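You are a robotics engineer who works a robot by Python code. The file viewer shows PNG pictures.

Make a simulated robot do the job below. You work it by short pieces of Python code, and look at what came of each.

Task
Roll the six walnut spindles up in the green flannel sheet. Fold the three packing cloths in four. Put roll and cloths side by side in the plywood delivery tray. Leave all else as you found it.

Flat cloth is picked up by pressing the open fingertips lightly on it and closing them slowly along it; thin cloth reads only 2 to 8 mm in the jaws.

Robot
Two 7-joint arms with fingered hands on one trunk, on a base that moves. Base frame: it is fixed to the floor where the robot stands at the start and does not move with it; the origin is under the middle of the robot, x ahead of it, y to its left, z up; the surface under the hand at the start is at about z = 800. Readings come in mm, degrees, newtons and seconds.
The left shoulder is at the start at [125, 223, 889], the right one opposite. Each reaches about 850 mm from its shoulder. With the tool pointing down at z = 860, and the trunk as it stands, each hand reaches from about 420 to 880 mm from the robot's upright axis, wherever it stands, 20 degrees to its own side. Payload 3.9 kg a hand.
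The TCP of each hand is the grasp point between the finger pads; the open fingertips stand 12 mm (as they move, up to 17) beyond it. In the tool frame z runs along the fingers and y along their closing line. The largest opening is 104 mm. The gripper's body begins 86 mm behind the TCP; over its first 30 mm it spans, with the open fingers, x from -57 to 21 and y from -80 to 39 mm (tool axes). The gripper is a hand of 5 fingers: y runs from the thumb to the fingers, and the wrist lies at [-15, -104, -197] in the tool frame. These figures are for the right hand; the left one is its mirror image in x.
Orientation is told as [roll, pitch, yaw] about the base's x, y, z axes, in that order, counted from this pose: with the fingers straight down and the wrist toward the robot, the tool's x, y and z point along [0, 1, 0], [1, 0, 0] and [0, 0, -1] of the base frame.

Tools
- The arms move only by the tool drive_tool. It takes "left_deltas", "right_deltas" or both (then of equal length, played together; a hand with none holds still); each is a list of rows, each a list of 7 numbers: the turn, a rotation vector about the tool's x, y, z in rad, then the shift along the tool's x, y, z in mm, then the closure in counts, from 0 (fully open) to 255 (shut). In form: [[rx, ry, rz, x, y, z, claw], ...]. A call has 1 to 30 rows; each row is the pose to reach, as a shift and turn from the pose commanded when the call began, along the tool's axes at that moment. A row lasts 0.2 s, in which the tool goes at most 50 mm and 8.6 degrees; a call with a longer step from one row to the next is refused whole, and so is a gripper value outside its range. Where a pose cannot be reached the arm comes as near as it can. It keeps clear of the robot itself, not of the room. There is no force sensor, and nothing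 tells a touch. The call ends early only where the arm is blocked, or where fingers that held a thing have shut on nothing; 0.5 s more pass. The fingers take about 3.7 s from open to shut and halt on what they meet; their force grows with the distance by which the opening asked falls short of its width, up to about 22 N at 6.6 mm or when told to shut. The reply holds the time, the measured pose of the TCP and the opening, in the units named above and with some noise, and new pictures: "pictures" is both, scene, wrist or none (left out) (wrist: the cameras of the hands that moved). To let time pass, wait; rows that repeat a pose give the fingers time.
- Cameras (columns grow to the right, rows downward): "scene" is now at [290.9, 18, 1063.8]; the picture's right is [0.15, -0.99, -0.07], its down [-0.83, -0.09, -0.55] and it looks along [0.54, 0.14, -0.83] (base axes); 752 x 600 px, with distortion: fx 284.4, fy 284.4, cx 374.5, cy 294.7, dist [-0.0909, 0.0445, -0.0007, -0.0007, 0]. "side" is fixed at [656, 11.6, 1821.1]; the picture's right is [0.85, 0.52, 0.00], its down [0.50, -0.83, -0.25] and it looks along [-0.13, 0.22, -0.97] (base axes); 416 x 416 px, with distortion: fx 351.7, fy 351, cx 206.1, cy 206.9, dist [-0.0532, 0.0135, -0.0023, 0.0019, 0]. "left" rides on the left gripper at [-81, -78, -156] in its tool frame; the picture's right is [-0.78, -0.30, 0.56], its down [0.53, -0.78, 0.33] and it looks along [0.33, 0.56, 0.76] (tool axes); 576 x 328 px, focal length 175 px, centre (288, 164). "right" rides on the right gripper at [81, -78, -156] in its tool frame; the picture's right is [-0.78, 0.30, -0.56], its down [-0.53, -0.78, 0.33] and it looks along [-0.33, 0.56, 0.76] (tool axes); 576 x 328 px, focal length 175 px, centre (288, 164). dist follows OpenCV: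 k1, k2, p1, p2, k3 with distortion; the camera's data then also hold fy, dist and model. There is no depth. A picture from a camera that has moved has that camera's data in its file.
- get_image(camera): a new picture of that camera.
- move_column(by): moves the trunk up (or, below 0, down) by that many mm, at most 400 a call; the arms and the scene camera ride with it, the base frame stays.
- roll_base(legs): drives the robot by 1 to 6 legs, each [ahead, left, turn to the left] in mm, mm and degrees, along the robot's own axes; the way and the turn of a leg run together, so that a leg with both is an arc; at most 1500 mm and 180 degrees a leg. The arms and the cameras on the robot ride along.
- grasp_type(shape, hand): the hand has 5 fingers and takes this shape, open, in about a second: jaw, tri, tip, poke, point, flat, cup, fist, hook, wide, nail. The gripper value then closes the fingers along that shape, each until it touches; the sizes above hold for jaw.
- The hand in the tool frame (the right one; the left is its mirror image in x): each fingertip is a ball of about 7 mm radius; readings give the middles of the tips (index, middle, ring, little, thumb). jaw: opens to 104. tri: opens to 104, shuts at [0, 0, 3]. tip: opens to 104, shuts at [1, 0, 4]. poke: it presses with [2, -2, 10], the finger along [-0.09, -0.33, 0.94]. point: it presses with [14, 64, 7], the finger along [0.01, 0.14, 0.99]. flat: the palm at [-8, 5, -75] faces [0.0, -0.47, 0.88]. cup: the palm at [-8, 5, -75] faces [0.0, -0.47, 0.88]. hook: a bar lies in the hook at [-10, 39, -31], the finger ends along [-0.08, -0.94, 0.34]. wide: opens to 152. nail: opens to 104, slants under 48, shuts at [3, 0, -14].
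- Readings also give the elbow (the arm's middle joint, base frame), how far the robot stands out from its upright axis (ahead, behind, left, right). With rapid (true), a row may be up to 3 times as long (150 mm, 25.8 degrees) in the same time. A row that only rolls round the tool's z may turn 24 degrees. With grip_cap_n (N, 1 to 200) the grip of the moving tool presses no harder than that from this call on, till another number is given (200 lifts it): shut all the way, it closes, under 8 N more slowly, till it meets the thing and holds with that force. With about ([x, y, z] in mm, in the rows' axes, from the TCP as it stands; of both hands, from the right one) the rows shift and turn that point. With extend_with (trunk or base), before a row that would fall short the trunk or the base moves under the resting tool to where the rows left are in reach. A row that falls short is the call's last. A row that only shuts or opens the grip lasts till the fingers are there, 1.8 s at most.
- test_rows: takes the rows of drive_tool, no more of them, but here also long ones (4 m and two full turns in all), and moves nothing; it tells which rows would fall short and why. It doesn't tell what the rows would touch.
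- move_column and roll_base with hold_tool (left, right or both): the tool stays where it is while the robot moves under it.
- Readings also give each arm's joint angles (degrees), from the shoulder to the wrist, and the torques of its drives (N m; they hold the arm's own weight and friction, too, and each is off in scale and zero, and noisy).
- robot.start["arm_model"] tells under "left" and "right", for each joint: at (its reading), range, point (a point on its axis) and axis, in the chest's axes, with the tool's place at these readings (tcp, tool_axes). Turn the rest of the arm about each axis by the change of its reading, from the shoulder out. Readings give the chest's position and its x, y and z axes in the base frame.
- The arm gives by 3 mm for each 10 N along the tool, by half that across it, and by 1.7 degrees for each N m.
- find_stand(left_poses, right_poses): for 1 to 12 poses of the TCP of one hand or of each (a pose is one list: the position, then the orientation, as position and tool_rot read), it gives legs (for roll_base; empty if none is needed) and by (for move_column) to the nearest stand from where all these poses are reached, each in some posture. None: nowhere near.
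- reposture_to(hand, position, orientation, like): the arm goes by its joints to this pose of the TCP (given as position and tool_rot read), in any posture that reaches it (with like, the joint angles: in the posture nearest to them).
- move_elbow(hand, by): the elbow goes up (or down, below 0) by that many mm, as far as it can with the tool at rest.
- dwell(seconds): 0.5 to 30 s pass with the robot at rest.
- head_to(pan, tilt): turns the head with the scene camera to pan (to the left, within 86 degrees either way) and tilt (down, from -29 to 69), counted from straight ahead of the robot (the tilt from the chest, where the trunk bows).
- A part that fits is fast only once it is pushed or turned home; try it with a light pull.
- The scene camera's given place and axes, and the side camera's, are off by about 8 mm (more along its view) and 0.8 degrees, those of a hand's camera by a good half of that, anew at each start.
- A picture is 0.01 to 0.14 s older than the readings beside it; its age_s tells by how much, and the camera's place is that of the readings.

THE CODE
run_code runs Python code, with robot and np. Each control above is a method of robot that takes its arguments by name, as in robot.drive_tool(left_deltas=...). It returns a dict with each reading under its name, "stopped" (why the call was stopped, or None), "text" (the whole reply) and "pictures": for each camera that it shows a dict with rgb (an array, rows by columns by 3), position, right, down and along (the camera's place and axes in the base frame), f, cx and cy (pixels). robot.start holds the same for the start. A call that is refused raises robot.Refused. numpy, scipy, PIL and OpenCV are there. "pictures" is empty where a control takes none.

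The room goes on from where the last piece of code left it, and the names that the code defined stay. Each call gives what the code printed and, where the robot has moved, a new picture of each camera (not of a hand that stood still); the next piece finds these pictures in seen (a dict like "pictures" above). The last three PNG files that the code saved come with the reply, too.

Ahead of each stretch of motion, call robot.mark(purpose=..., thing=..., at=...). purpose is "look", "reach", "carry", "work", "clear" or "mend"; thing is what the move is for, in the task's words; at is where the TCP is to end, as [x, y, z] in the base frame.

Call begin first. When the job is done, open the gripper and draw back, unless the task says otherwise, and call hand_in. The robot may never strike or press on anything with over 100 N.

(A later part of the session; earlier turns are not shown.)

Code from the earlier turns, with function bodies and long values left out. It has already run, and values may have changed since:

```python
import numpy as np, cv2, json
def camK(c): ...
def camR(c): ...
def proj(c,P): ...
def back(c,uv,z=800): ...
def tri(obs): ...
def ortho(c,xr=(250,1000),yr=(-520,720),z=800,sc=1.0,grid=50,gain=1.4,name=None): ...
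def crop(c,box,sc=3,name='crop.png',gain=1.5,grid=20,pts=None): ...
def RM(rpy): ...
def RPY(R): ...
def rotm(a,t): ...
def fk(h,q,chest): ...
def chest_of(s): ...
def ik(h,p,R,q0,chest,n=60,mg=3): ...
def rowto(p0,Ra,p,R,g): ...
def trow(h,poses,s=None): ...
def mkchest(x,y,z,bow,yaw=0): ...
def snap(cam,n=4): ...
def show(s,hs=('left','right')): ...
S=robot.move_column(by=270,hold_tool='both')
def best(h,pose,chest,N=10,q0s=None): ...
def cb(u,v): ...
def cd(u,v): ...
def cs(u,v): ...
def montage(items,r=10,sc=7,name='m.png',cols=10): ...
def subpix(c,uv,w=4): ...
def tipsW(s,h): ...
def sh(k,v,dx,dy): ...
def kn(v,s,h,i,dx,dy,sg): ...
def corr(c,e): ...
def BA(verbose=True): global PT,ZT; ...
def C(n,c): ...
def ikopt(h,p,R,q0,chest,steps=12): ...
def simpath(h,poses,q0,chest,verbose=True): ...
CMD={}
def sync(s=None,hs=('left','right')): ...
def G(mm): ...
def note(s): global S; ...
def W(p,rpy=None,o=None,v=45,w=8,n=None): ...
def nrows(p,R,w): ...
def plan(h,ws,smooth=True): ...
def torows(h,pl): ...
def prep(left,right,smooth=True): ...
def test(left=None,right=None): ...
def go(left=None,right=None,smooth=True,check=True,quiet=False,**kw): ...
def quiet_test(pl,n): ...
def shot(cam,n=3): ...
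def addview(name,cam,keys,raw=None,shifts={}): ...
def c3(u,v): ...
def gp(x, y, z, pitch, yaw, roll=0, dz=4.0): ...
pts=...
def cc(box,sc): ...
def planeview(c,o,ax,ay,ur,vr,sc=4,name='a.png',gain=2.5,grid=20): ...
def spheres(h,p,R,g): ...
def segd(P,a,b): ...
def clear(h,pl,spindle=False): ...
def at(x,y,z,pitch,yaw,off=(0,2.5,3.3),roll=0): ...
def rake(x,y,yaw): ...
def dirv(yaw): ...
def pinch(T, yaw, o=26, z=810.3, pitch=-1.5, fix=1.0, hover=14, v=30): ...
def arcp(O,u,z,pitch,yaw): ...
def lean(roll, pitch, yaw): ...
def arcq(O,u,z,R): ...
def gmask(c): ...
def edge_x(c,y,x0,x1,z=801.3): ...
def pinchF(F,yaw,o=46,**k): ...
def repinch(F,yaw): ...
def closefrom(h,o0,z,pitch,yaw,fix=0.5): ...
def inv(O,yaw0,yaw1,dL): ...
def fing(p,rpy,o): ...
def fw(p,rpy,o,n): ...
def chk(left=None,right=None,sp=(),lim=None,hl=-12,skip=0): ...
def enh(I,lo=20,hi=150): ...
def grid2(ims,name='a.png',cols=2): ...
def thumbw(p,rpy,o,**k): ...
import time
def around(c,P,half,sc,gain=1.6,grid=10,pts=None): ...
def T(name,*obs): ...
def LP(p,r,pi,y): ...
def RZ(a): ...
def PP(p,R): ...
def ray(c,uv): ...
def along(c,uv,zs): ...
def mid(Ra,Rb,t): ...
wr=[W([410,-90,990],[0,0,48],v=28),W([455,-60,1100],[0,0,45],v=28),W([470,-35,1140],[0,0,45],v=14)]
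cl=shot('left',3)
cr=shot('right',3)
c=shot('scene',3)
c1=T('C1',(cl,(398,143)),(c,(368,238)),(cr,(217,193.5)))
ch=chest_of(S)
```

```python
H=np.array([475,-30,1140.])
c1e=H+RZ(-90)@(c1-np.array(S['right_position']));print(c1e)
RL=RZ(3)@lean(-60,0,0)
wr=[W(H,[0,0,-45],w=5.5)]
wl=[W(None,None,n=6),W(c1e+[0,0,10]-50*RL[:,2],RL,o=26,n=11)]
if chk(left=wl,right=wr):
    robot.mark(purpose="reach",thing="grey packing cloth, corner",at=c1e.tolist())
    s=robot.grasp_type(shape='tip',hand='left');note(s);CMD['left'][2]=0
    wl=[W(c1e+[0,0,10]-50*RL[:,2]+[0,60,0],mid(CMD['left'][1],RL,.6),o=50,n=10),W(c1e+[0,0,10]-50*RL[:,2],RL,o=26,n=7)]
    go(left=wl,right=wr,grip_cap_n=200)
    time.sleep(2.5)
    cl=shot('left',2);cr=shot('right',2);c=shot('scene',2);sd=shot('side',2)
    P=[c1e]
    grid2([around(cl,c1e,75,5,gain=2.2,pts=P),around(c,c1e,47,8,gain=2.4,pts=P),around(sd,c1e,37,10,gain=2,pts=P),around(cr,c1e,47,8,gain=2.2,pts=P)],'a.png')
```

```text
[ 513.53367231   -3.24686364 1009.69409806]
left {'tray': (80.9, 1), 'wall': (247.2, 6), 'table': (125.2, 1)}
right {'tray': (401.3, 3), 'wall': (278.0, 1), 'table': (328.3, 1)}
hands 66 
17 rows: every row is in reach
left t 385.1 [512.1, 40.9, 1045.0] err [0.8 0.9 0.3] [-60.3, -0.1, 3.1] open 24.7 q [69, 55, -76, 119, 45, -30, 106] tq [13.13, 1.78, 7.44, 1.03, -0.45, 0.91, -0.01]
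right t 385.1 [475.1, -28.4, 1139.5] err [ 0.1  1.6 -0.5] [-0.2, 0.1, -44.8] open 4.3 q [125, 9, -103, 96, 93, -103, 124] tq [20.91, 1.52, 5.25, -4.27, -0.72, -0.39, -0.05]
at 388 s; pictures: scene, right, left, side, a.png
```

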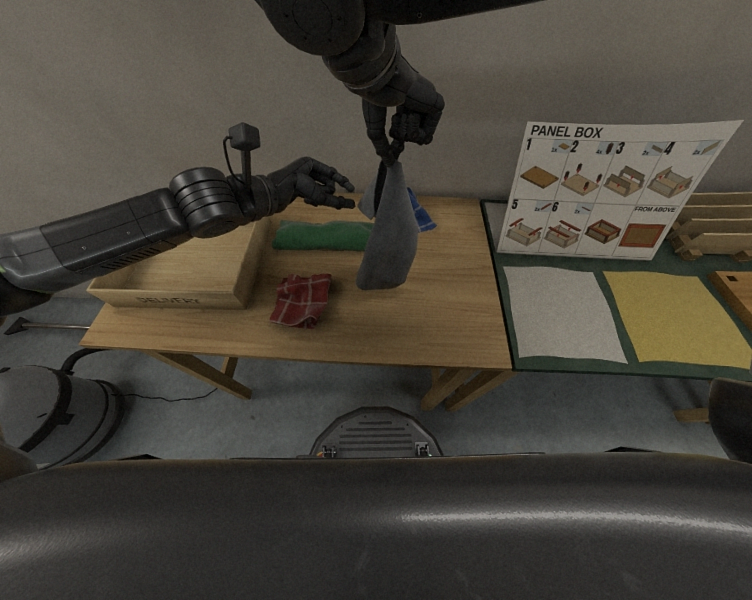

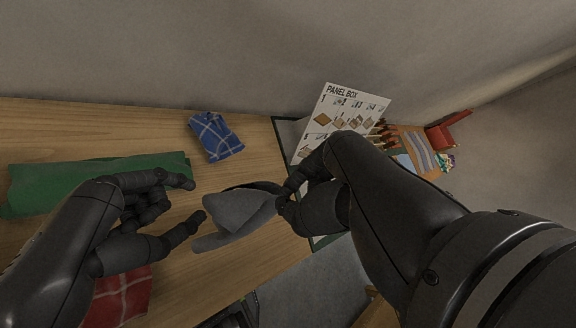

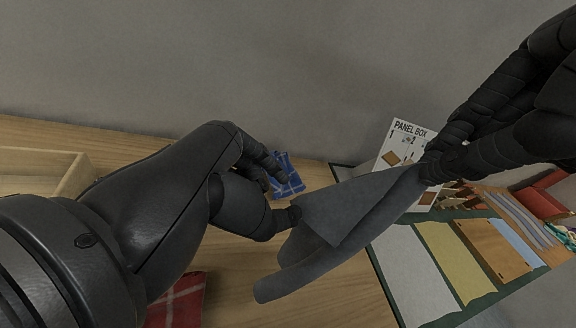

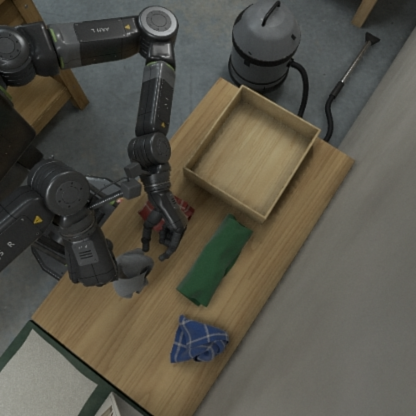

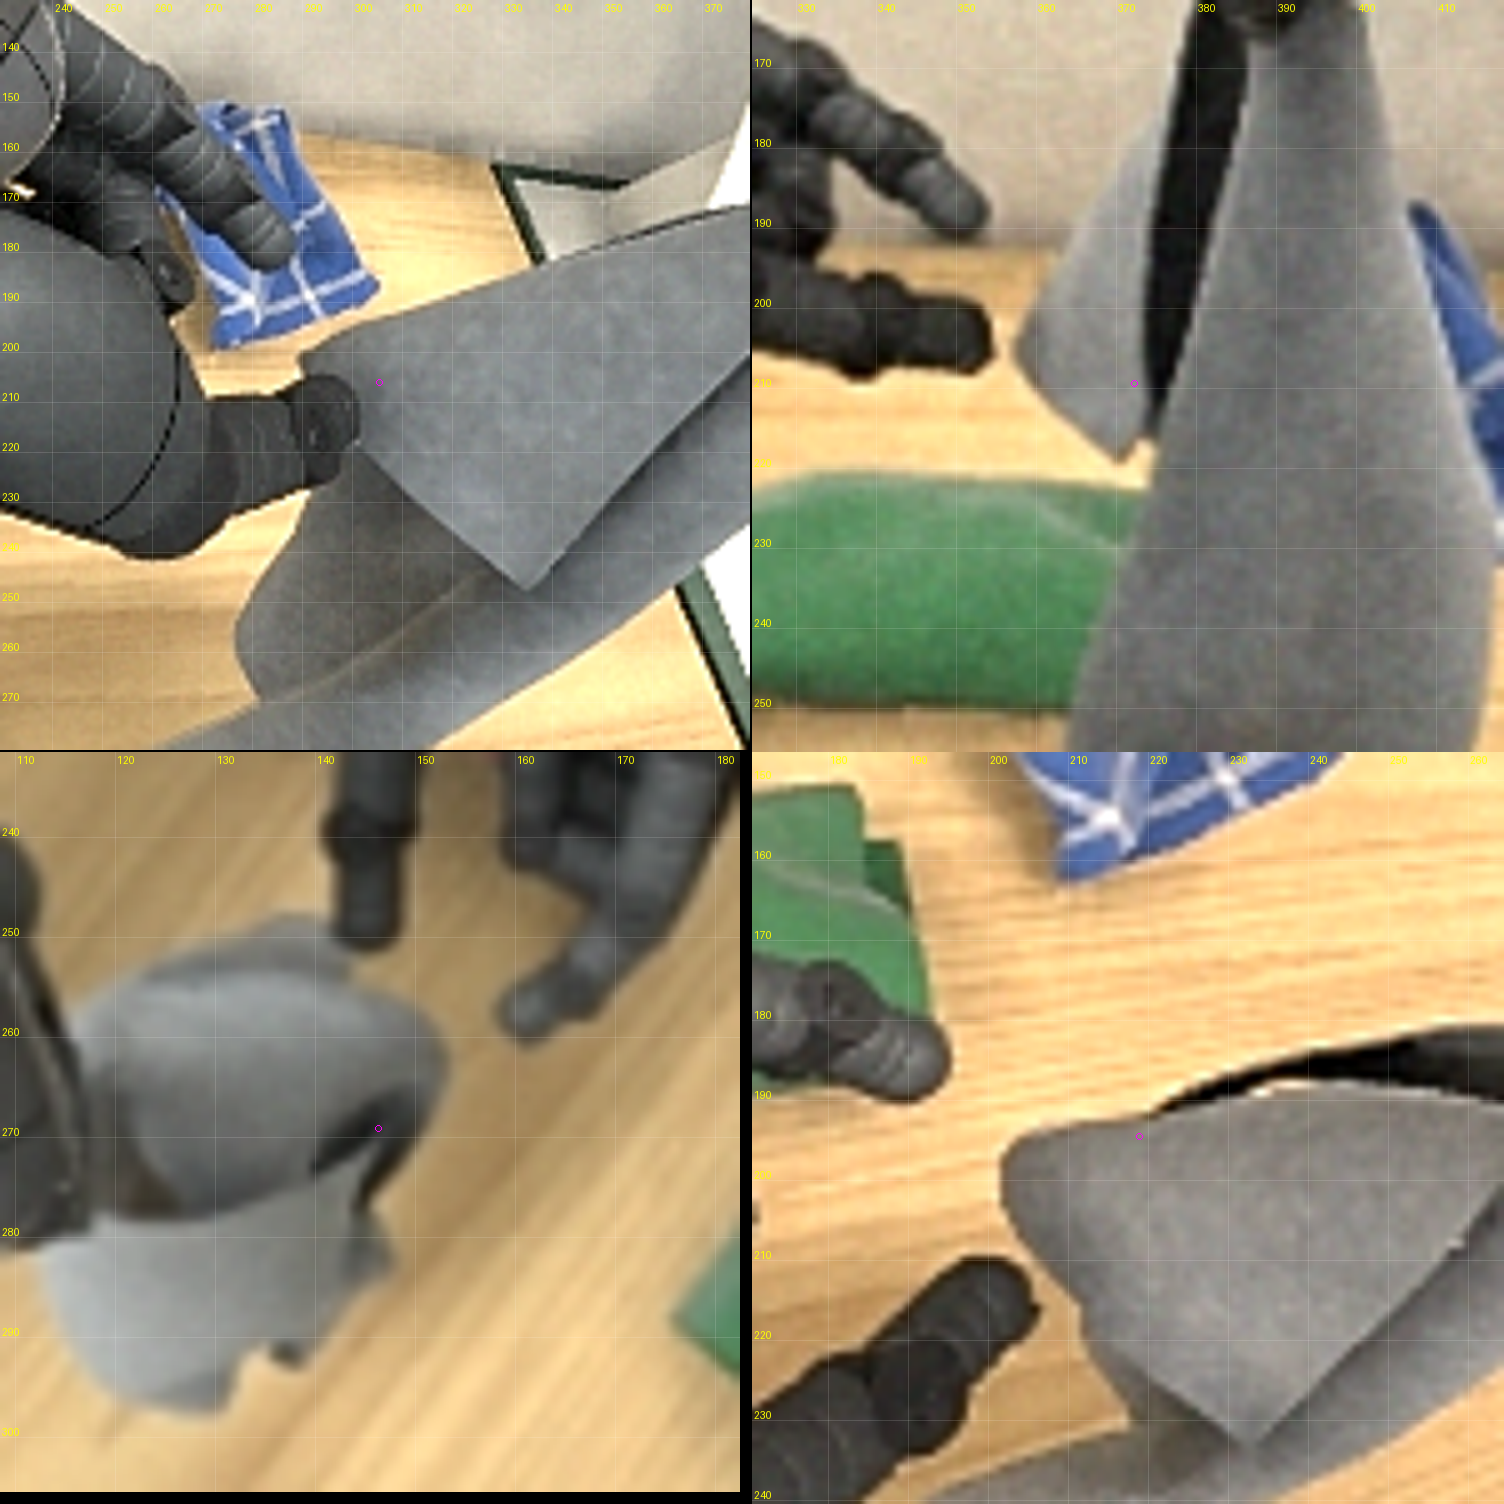

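```python
cl=shot('left',3);cr=shot('right',3);c=shot('scene',3);sd=shot('side',4)
T('C2',(cl,(333,247.5)),(cr,(233,233)))
T('C2',(cl,(333,247.5)),(cr,(233,233)),(c,(369.5,219.5)))
T('bulge',(cl,(288,202)),(cr,(201.5,199)),(c,(356,205)))
grid2([crop(cl,(240,140,440,315),sc=3.7,name=None,gain=2.6,grid=20),crop(c,(340,150,430,300),sc=5,name=None,gain=2.8,grid=10),crop(sd,(105,240,170,305),sc=11,name=None,gain=2.2,grid=10),crop(cr,(185,170,295,260),sc=6.8,name=None,gain=3,grid=10)],'a.png')
print(S['right_fingertips'],S['left_fingertips'])
```

```text
C2 [ 454.3    2.2 1038.7] [1.0, 1.0]
C2 [ 454.6    2.7 1040.8] [1.5, 1.1, 1.3]
bulge [ 513.6   26.  1020.7] [1.4, 1.7, 0.4]
[[2.1, 5.4, 3.1], [-9.0, -2.7, -59.8], [-24.7, -3.6, -65.1], [-37.3, -5.1, -71.5], [0.2, -4.7, 0.9]] [[0.3, 19.4, 4.2], [9.1, -4.0, -46.6], [25.5, -7.1, -54.8], [36.2, -8.4, -61.9], [-0.6, -18.8, 2.9]]
at 388 s; pictures: a.png
```

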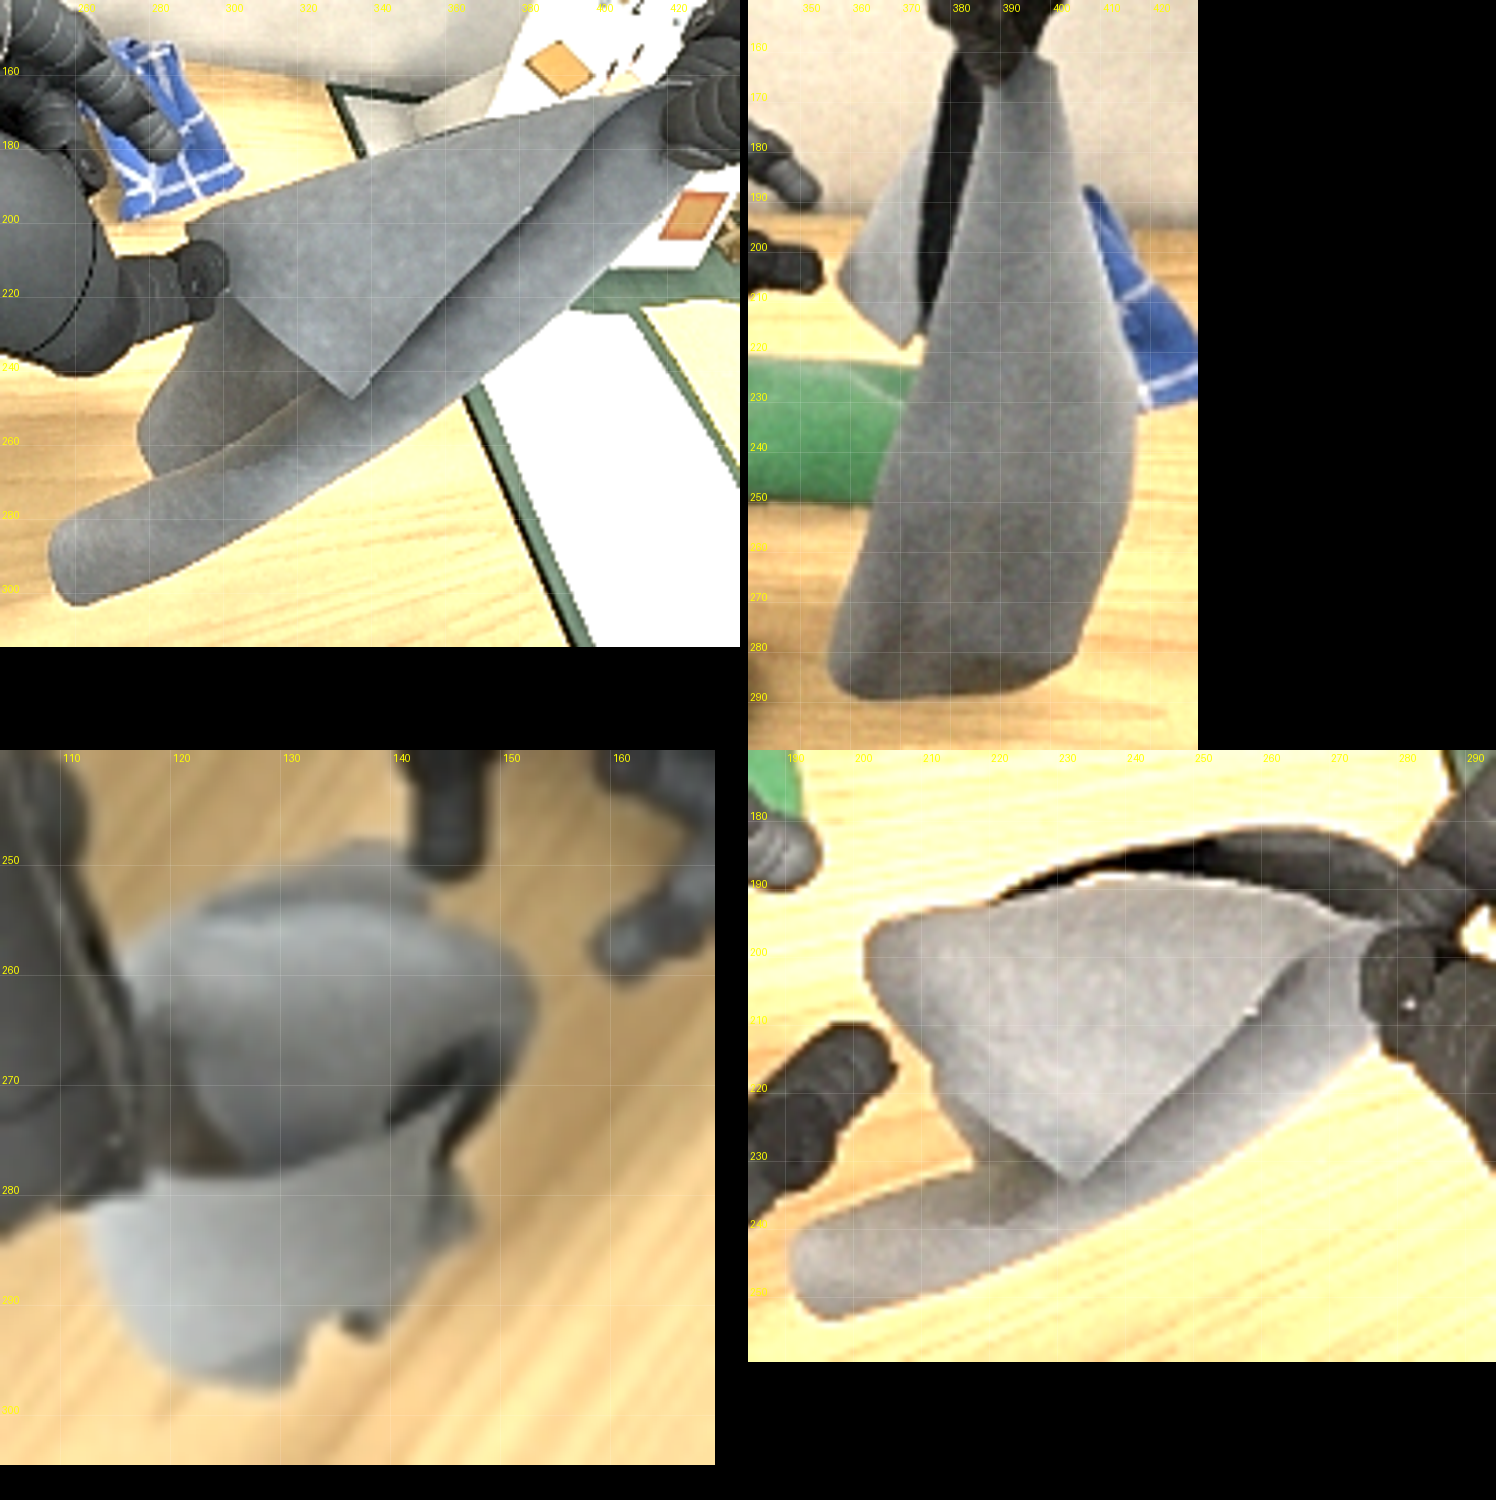

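```python
H=np.array([490,30,1215.]);RH=RZ(98)@lean(-12,0,0)
RL=RZ(-32)@lean(-74,0,0)
wr=[W(None,None,n=2),W([485,-5,1185],[0,0,30],n=11),W(H,RH,n=11)]
wl=[W([530,150,1010],mid(CMD['left'][1],RL,.5),n=6),W([560,175,960],RL,o=28,n=6)]
if chk(left=wl,right=wr):
    go(left=wl,right=wr,grip_cap_n=200)
    time.sleep(2.5)
    cl=shot('left',2);cr=shot('right',2);c=shot('scene',2);sd=shot('side',2)
    Pq=[490,30,1020]
    grid2([crop(cl,(260,20,560,300),sc=2.6,name=None,gain=2.2,grid=20),around(c,Pq,94,4,gain=2.4,grid=20),around(sd,Pq,47,8,gain=2),around(cr,Pq,94,4,gain=2.2,grid=20)],'a.png')
```

```text
left {'tray': (56.9, 12), 'wall': (184.8, 24), 'table': (113.3, 12)}
right {'tray': (401.7, 2), 'wall': (266.7, 16), 'table': (328.3, 1)}
hands 80 
24 rows: every row is in reach
left t 393.5 [560.6, 175.3, 959.7] err [ 0.6  0.3 -0.3] [-74.1, -0.1, -31.8] open 26.6 q [57, 39, -57, 51, 143, -76, -16] tq [16.9, 4.45, 5.55, 2.09, 1.04, 0.01, 0.0]
right t 393.5 [490.0, 32.4, 1214.1] err [ 0.   2.4 -0.9] [-12.0, 0.2, 98.1] open 4.1 q [108, 20, -74, 82, 113, -76, -34] tq [24.59, 1.16, 6.04, -1.7, 0.1, 1.04, -0.04]
at 396 s; pictures: scene, right, left, side, a.png
```

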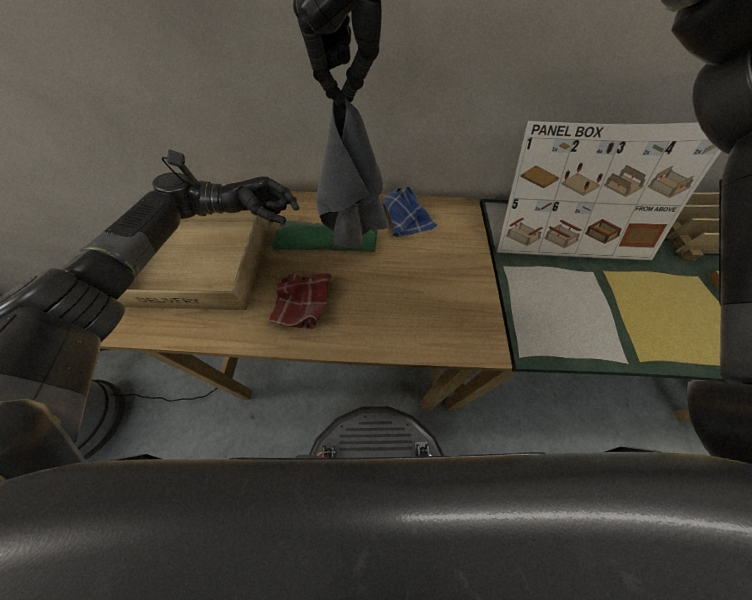

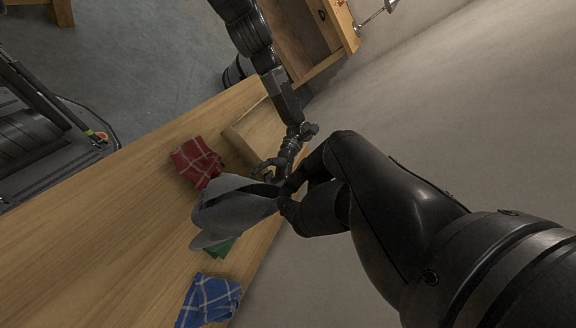

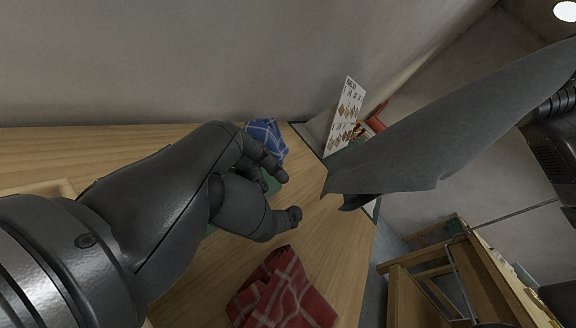

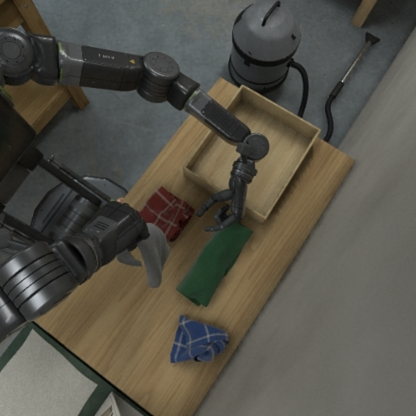

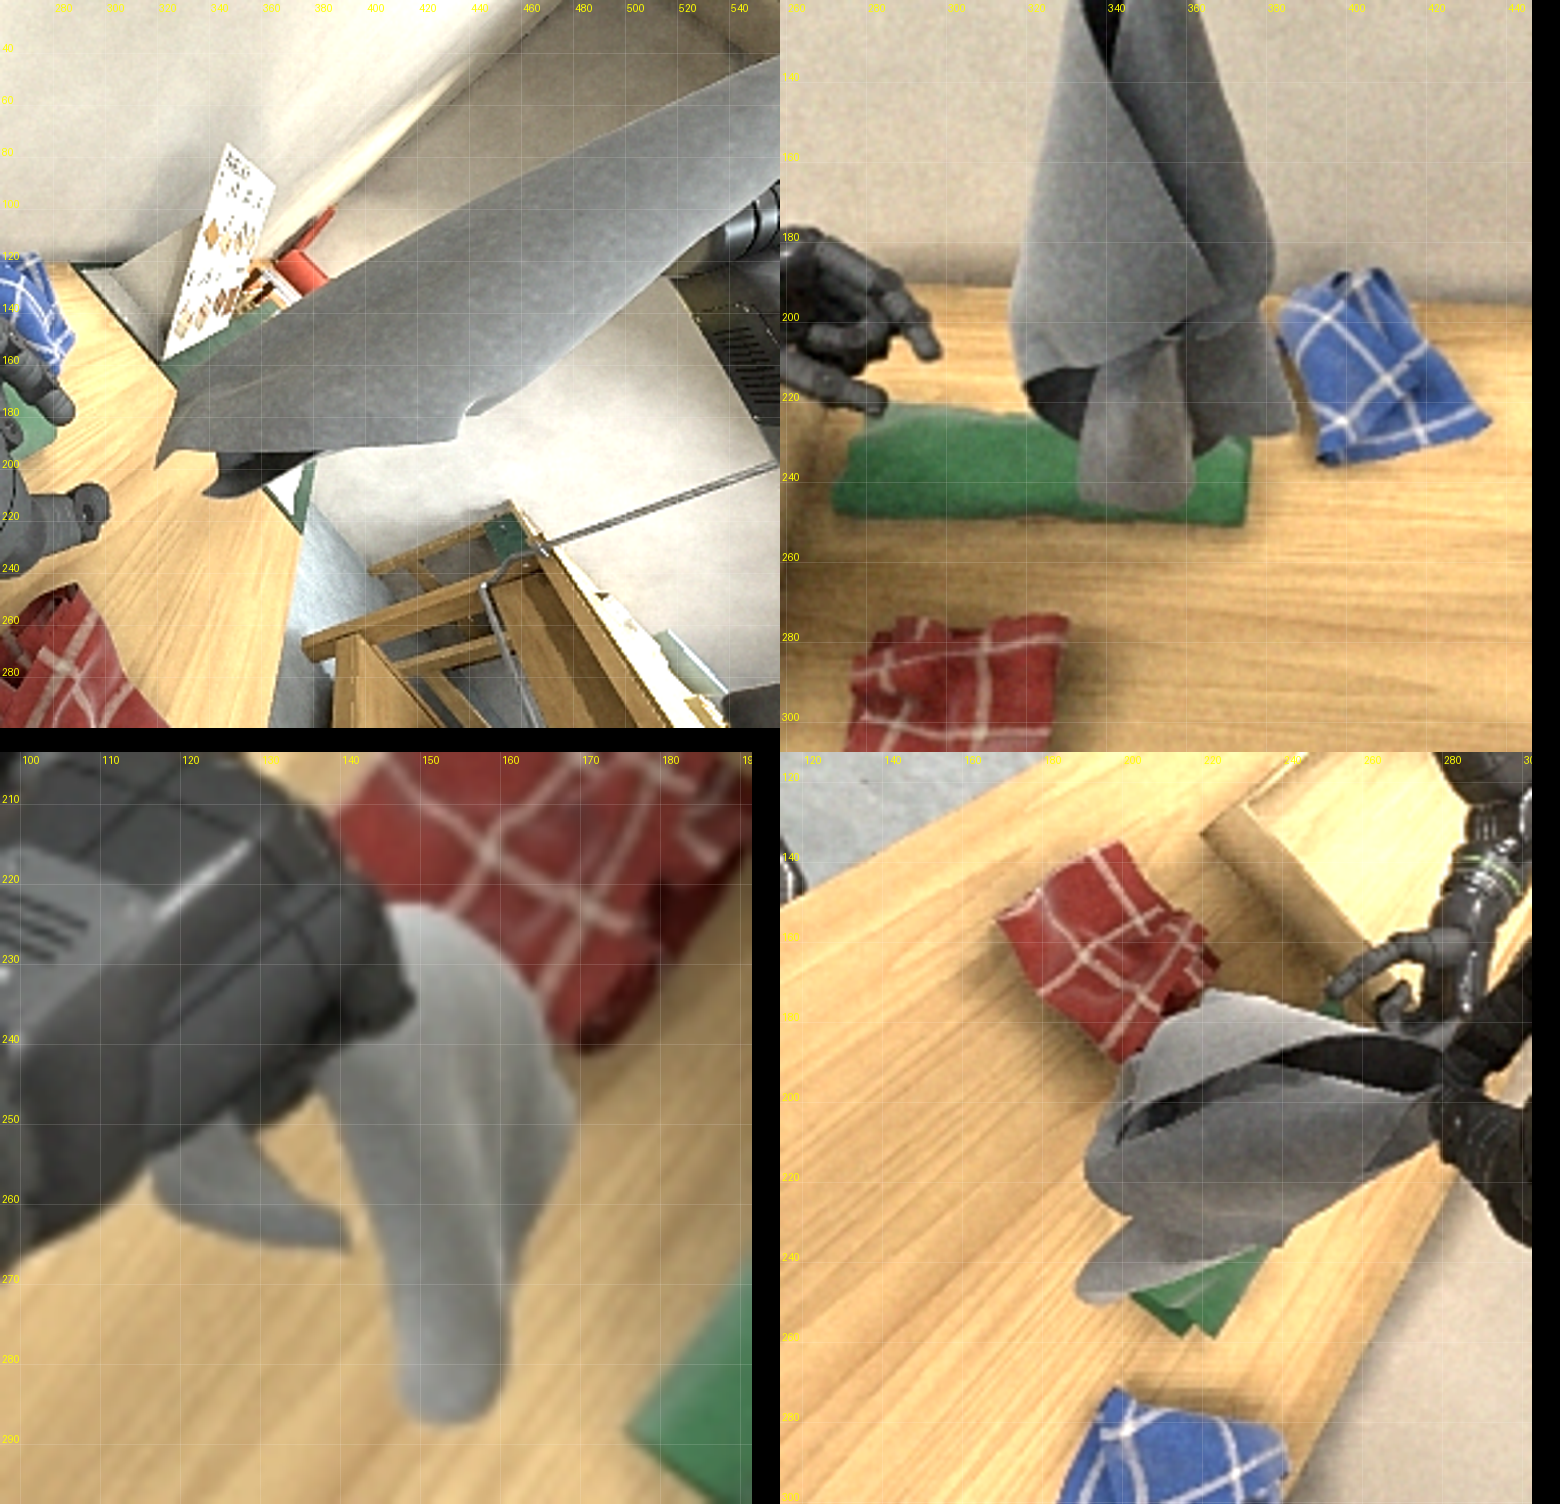

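```python
cl=shot('left',3);c=shot('scene',4);sd=shot('side',3)
def epi(c1,uv,c2,ts=np.arange(120,420,20.)): return c1['position']+ray(c1,uv)[0]*ts[:,None]
pts=np.r_[epi(cl,(320,200)),epi(cl,(338,210))]
grid2([crop(cl,(305,140,445,225),sc=5.4,name=None,gain=2.4,grid=10),crop(c,(305,185,400,255),sc=8,name=None,gain=3,grid=10,pts=pts),crop(sd,(105,215,190,295),sc=8,name=None,gain=2,grid=10,pts=pts)],'a.png')
print(epi(cl,(320,200),c).round().tolist());print(proj(c,epi(cl,(320,200),c)).round().tolist())
print(epi(cl,(338,210),c).round().tolist());print(proj(c,epi(cl,(338,210),c)).round().tolist())
```

```text
Traceback (most recent call last):
  File "code131", line 3, in <module>
    pts=np.r_[epi(cl,(320,200)),epi(cl,(338,210))]
              ~~~^^^^^^^^^^^^^^
TypeError: epi() missing 1 required positional argument: 'c2'
at 396 s; pictures: none, as the robot has not moved
```

```python
def epi(c1,uv,ts=np.arange(200,400,20.)): return c1['position']+ray(c1,uv)[0]*np.array(ts)[:,None]
pts=np.r_[epi(cl,(320,200)),epi(cl,(338,210))]
grid2([crop(cl,(305,140,445,225),sc=5.4,name=None,gain=2.4,grid=10),crop(c,(305,185,400,255),sc=8,name=None,gain=3,grid=10,pts=pts),crop(sd,(105,215,190,295),sc=8,name=None,gain=2,grid=10,pts=pts)],'a.png')
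for uv in((320,200),(338,210)):
    print(epi(cl,uv).round().tolist());print(proj(c,epi(cl,uv)).round().tolist())
```

```text
[[532.0, 150.0, 969.0], [529.0, 133.0, 958.0], [526.0, 116.0, 948.0], [524.0, 100.0, 938.0], [521.0, 83.0, 927.0], [518.0, 66.0, 917.0], [515.0, 49.0, 906.0], [512.0, 32.0, 896.0], [510.0, 15.0, 885.0], [507.0, -1.0, 875.0]]
[[296.0, 219.0], [305.0, 224.0], [314.0, 228.0], [323.0, 233.0], [331.0, 237.0], [340.0, 241.0], [348.0, 245.0], [356.0, 249.0], [364.0, 253.0], [372.0, 257.0]]
[[512.0, 149.0, 977.0], [508.0, 132.0, 968.0], [503.0, 116.0, 958.0], [498.0, 99.0, 949.0], [493.0, 82.0, 939.0], [489.0, 65.0, 929.0], [484.0, 48.0, 920.0], [479.0, 31.0, 910.0], [474.0, 14.0, 901.0], [470.0, -3.0, 891.0]]
[[294.0, 223.0], [303.0, 228.0], [312.0, 233.0], [321.0, 238.0], [330.0, 243.0], [339.0, 248.0], [348.0, 253.0], [356.0, 257.0], [364.0, 262.0], [372.0, 266.0]]
at 396 s; pictures: a.png
```

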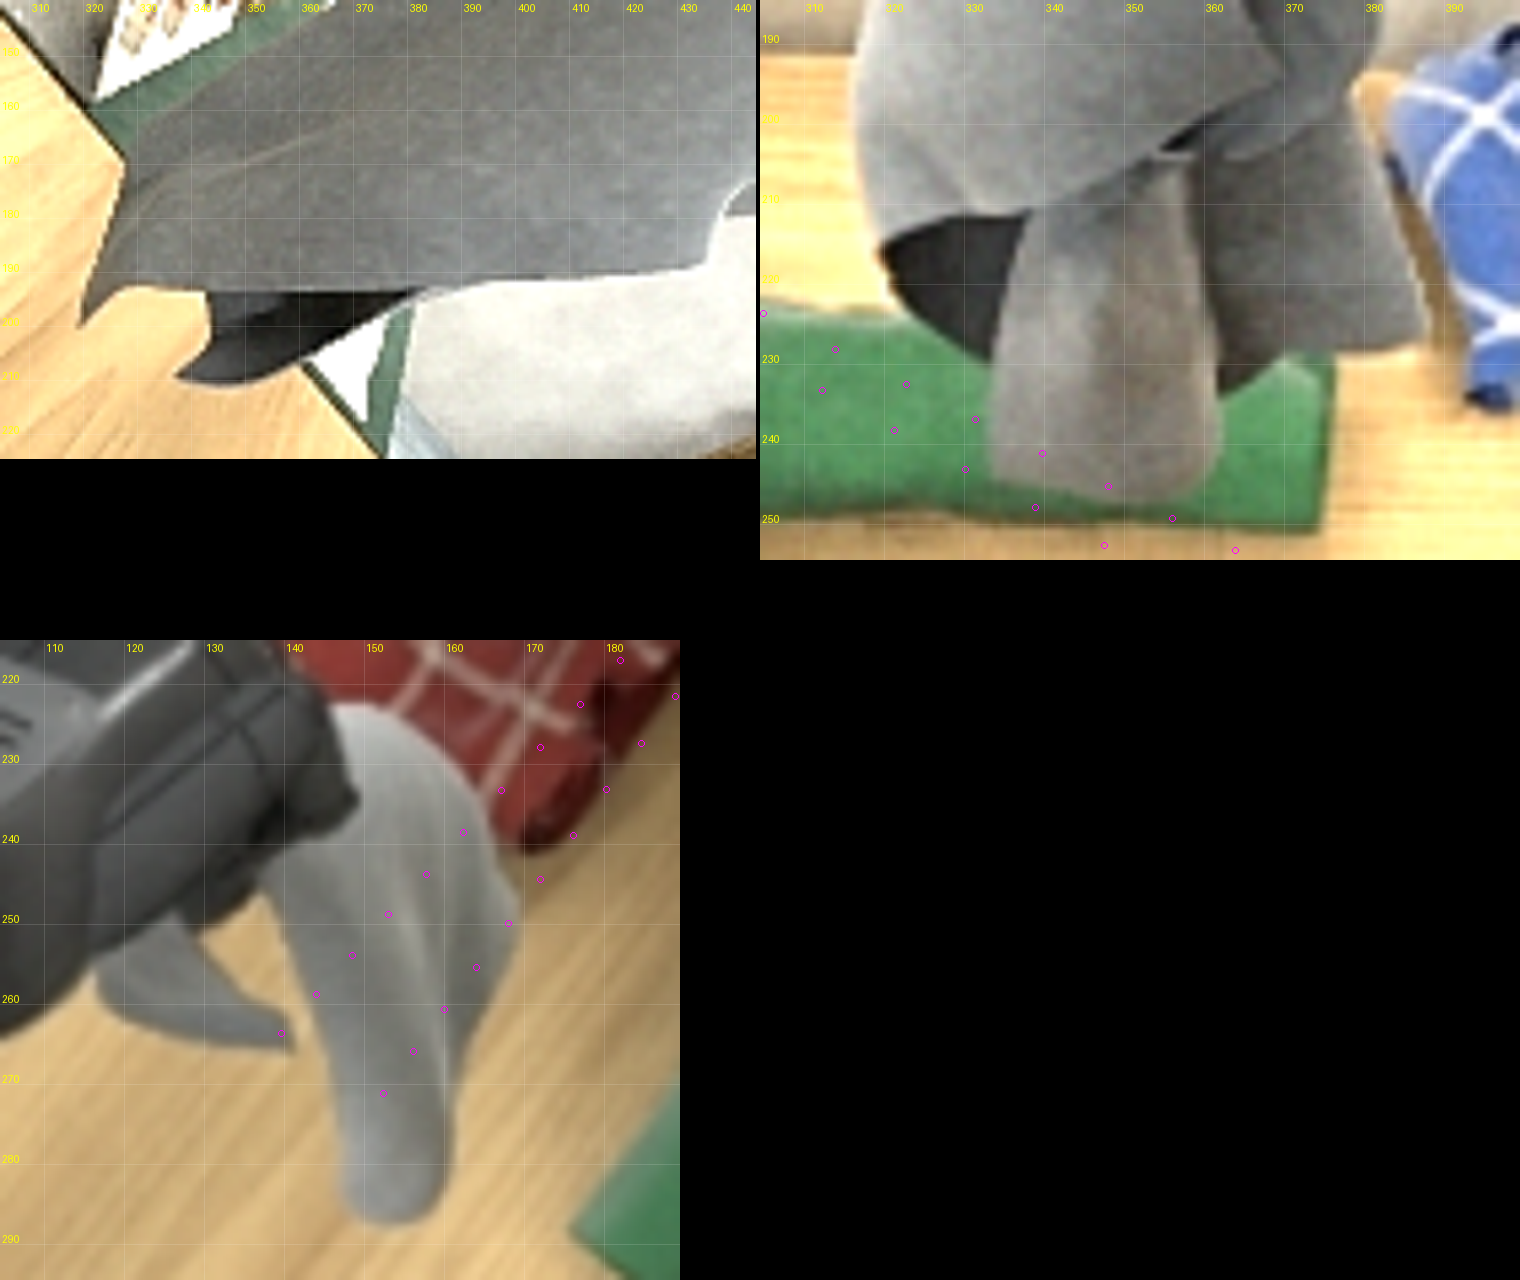

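```python
c3=T('C3',(cl,(337.5,209.3)),(c,(333.3,244.5)))
def match(cA,uvA,cB,poly,n=12):
    poly=np.array(poly,float);Bd=np.concatenate([np.linspace(poly[i],poly[i+1],n) for i in range(len(poly)-1)])
    rs=[tri([(cA,uvA),(cB,tuple(b))]) for b in Bd];i=int(np.argmin([r[1][0] for r in rs]));return rs[i][0].round(1),rs[i][1][0],Bd[i].round()
for uv in[(320,215),(322,221),(327,226),(333,229.5)]:
    print(uv,match(c,uv,cl,[(319.5,200),(328,193),(380,193),(435,189)],30))
for uv in[(333.5,235),(335.5,222),(338,211)]:
    print('C3 edge',uv,match(c,uv,cl,[(337.5,209.3),(347,210.5),(360,207),(383,193)],20))
for uv in[(340,245.5),(348,247)]:
    print('C3 bottom',uv,match(c,uv,cl,[(337.5,209.3),(343,205),(343,194)],20))
print(cl['position'])
```

```text
C3 [492.9  75.9 935.6] [0.2, 0.2]
(320, 215) (array([ 457.5,   81.8, 1050. ]), 0.0, array([433., 189.]))
(322, 221) (array([ 477.6,   85.3, 1016.6]), 0.0, array([393., 192.]))
(327, 226) (array([494.4,  81.9, 986.6]), 0.0, array([364., 193.]))
(333, 229.5) (array([499.9,  72.8, 971.3]), 0.0, array([353., 193.]))
C3 edge (333.5, 235) (array([477.3,  69.3, 980.3]), 0.1, array([370., 201.]))
C3 edge (335.5, 222) (array([ 480.3,   65. , 1004.4]), 5.1, array([383., 193.]))
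C3 edge (338, 211) (array([ 487.5,   63.8, 1011.5]), 14.9, array([383., 193.]))
C3 bottom (340, 245.5) (array([490. ,  62.3, 935.4]), 0.0, array([341., 207.]))
C3 bottom (348, 247) (array([487.5,  46.1, 933.6]), 0.1, array([343., 204.]))
[ 559.78008958  318.27030014 1073.39991784]
at 396 s; pictures: none, as the robot has not moved
```

```python
RL=RZ(-8)@lean(-74,0,0)
Gp=np.array([486.5,62,950.])-3*RL[:,2]-7*RL[:,1]
wl=[W(Gp-45*RL[:,2],RL,o=24,v=16,w=5)]
if chk(left=wl):
    robot.mark(purpose="reach",thing="grey packing cloth, corner",at=Gp.tolist())
    go(left=wl,grip_cap_n=200)
    cl=shot('left',2);c=shot('scene',3)
    P=[c3,[486.5,62,950],[505,65,950]]
    grid2([around(cl,c3,53,7,gain=2.6,pts=P),around(c,c3,31,12,gain=3,pts=P)],'a.png')
```

```text
left {'tray': (57.2, 1), 'wall': (193.6, 1), 'table': (113.6, 1)}
hands 216 
7 rows: every row is in reach
left t 398.2 [486.3, 109.8, 962.8] err [ 0.3  1.1 -0.4] [-74.2, 0.0, -8.1] open 24.5 q [37, 59, -56, 104, 138, -21, 1] tq [11.23, 6.59, 6.68, 2.71, 0.36, 0.37, 0.04]
at 399 s; pictures: scene, left, side, a.png
```

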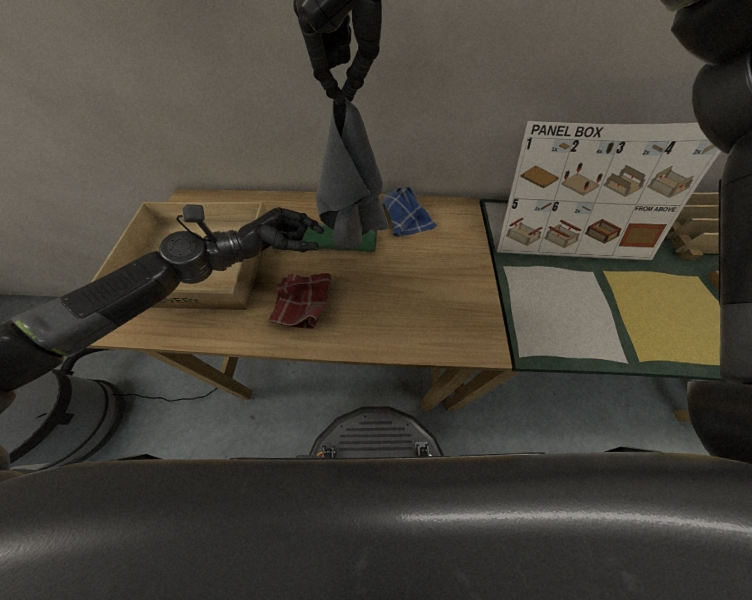

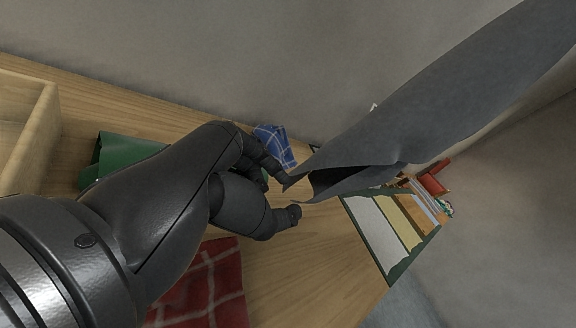

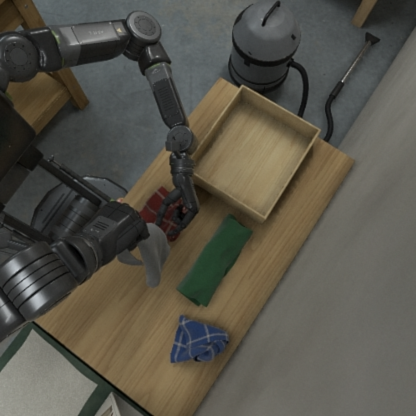

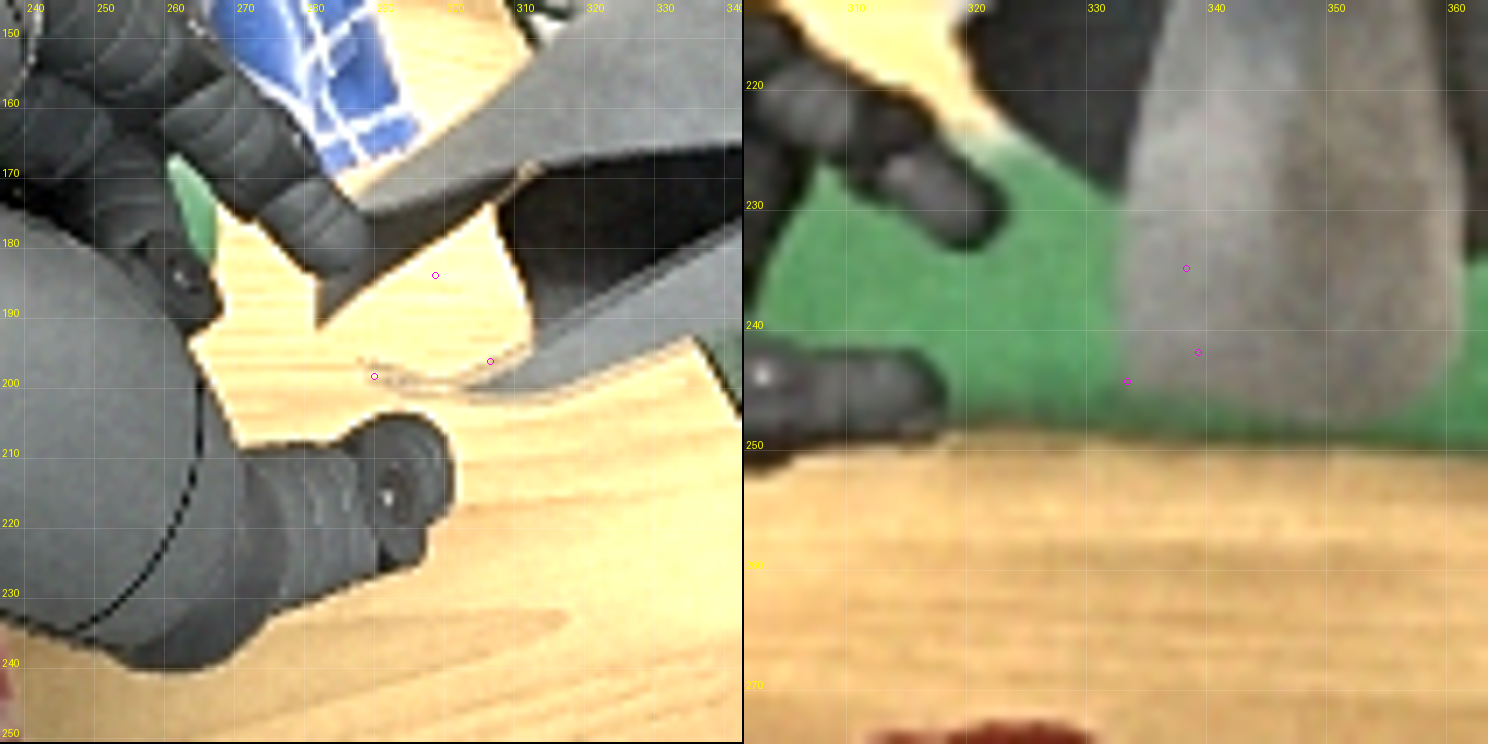

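```python
G1=Gp+4.5*RL[:,1]+1*RL[:,2]
go(left=[W(G1-25*RL[:,2],RL,o=24,n=2),W(G1,RL,o=24,n=3)],grip_cap_n=200)
go(left=[W(G1+2*RL[:,1],RL,o=0,n=5),W(None,None,o=0,n=2)],smooth=False,grip_cap_n=200)
print(S['left_fingertips'])
go(left=[W(G1+[0,22,10],RL,n=3)],grip_cap_n=200)
print(S['left_fingertips'])
cl=shot('left',1);c=shot('scene',2)
grid2([around(cl,CMD['left'][0],53,7,gain=2.6),around(c,CMD['left'][0],31,12,gain=3)],'a.png')
```

```text
left t 400.7 [484.6, 64.9, 950.7] err [0.3 0.6 0.1] [-74.2, -0.1, -8.1] open 24.5 q [41, 54, -63, 105, 132, -14, 6] tq [11.45, 5.48, 6.81, 2.92, 0.23, 0.42, 0.0]
left t 403.7 [486.5, 64.9, 950.3] err [ 0.2  0.9 -0.3] [-74.2, -0.1, -8.1] open 5.8 q [41, 54, -63, 104, 132, -15, 6] tq [11.97, 5.07, 6.76, 2.59, 0.19, 0.39, -0.02]
[[-1.7, 5.7, 2.6], [8.0, -3.2, -58.3], [24.8, -5.2, -64.9], [37.7, -6.2, -71.0], [-0.6, -6.3, 0.9]]
left t 405.0 [485.0, 87.3, 960.7] err [0.7 1.  0.1] [-74.2, 0.0, -8.0] open 5.0 q [41, 57, -61, 105, 136, -17, 2] tq [11.2, 5.67, 6.93, 2.16, 0.28, 0.25, -0.05]
[[-1.7, 5.7, 2.6], [8.0, -3.2, -58.3], [26.0, -5.2, -65.7], [37.7, -6.2, -71.0], [-0.6, -6.3, 0.9]]
at 406 s; pictures: scene, left, side, a.png
```

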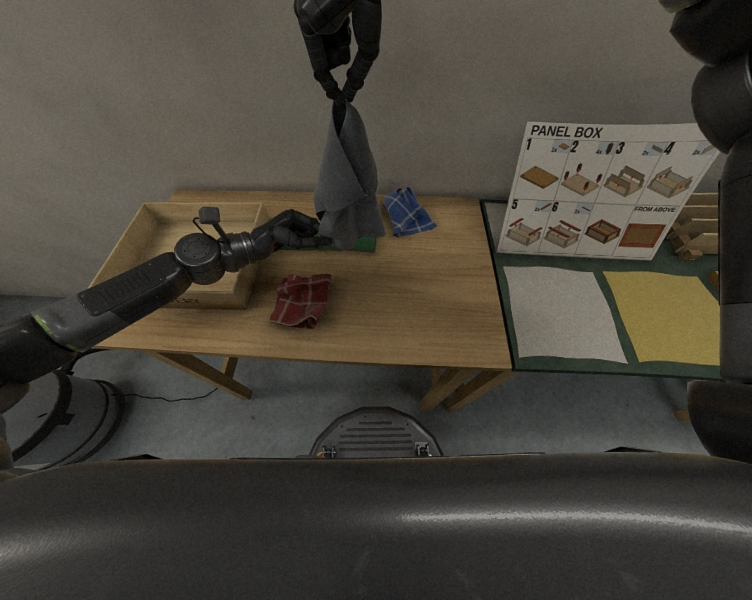

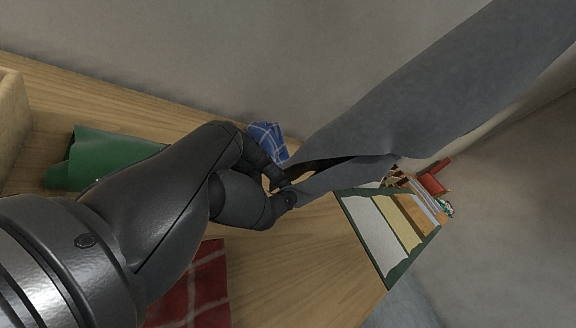

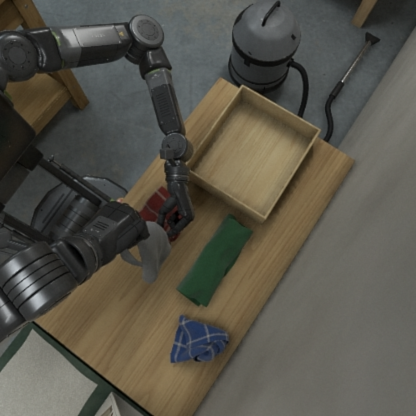

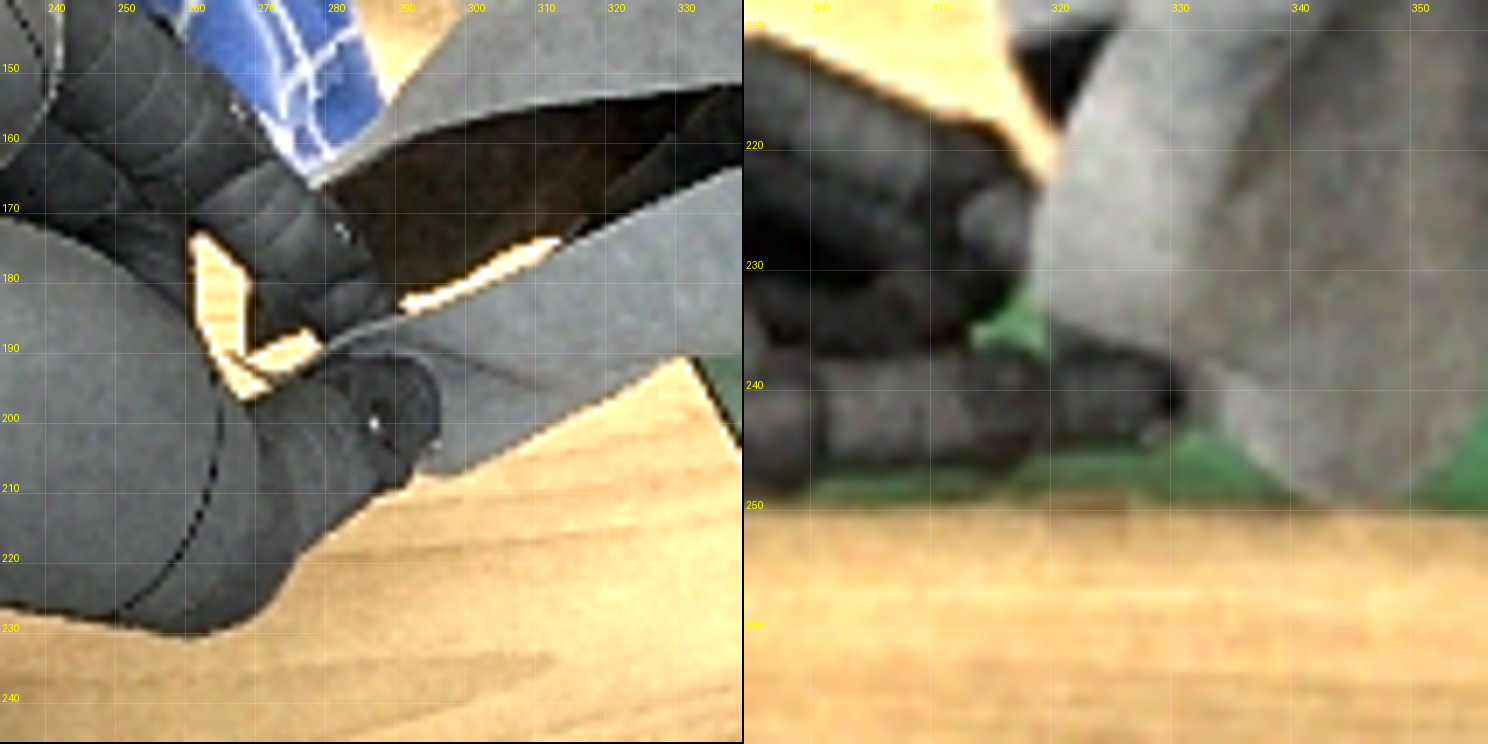

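```python
HL=np.array([495,0,1185.]);RHL=RZ(-45)@lean(30,0,0)
RR=RZ(38)@lean(72,0,0)
wl=[W([495,160,1055],RZ(-18)@lean(-35,0,0),n=8),W([490,90,1150],RZ(-32)@lean(0,0,0),n=7),W(HL,RHL,n=7)]
wr=[W([515,-70,1130],RZ(75)@lean(15,0,0),n=8),W([535,-105,1020],RZ(55)@lean(45,0,0),n=7),W([540,-90,965],RZ(42)@lean(68,0,0),n=7)]
pl,n=prep(wl,wr);print([round(np.linalg.norm(a[0]-b[0])) for a,b in zip(pl['left'],pl['right'])])
if chk(left=wl,right=wr):
    robot.mark(purpose="work",thing="grey packing cloth",at=HL.tolist())
    go(left=wl,right=wr,grip_cap_n=200)
    go(right=[W(None,None,o=30,n=1),W([570,-150,965],RR,o=30,v=16)],grip_cap_n=200)
    time.sleep(2.5)
    cl=shot('left',2);cr=shot('right',2);c=shot('scene',2);sd=shot('side',2)
    Pq=[495,0,1020]
    grid2([crop(cr,(0,0,330,300),sc=2.3,name=None,gain=2.2,grid=20),around(c,Pq,94,4,gain=2.4,grid=20),around(sd,Pq,47,8,gain=2),around(cl,Pq,94,4,gain=2.2,grid=20)],'a.png')
```

```text
[245, 232, 223, 219, 218, 222, 231, 238, 231, 222, 218, 217, 220, 228, 239, 234, 231, 230, 231, 233, 237, 242]
left {'tray': (92.5, 1), 'wall': (265.8, 11), 'table': (122.0, 1)}
right {'tray': (371.8, 22), 'wall': (144.1, 17), 'table': (121.0, 22)}
hands 166 
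22 rows: every row is in reach
left t 411.6 [495.0, 0.8, 1184.7] err [ 0.   0.8 -0.3] [29.9, -0.3, -45.0] open 2.5 q [119, 21, -89, 108, 72, -81, 35] tq [15.61, 1.23, 6.88, -3.61, -0.83, 0.26, 0.04]
right t 411.6 [540.5, -89.2, 965.7] err [0.5 0.8 0.7] [68.0, 0.2, 42.0] open 3.8 q [64, 34, -69, 59, 142, -69, -15] tq [25.95, 1.68, 5.22, 2.63, 1.0, -0.11, -0.07]
right t 414.2 [570.6, -149.5, 965.3] err [0.6 0.5 0.3] [72.1, 0.1, 38.0] open 33.3 q [63, 31, -59, 43, 140, -80, -17] tq [25.51, 2.59, 4.74, 3.9, 0.83, -0.15, -0.07]
at 418 s; pictures: scene, right, left, side, a.png
```

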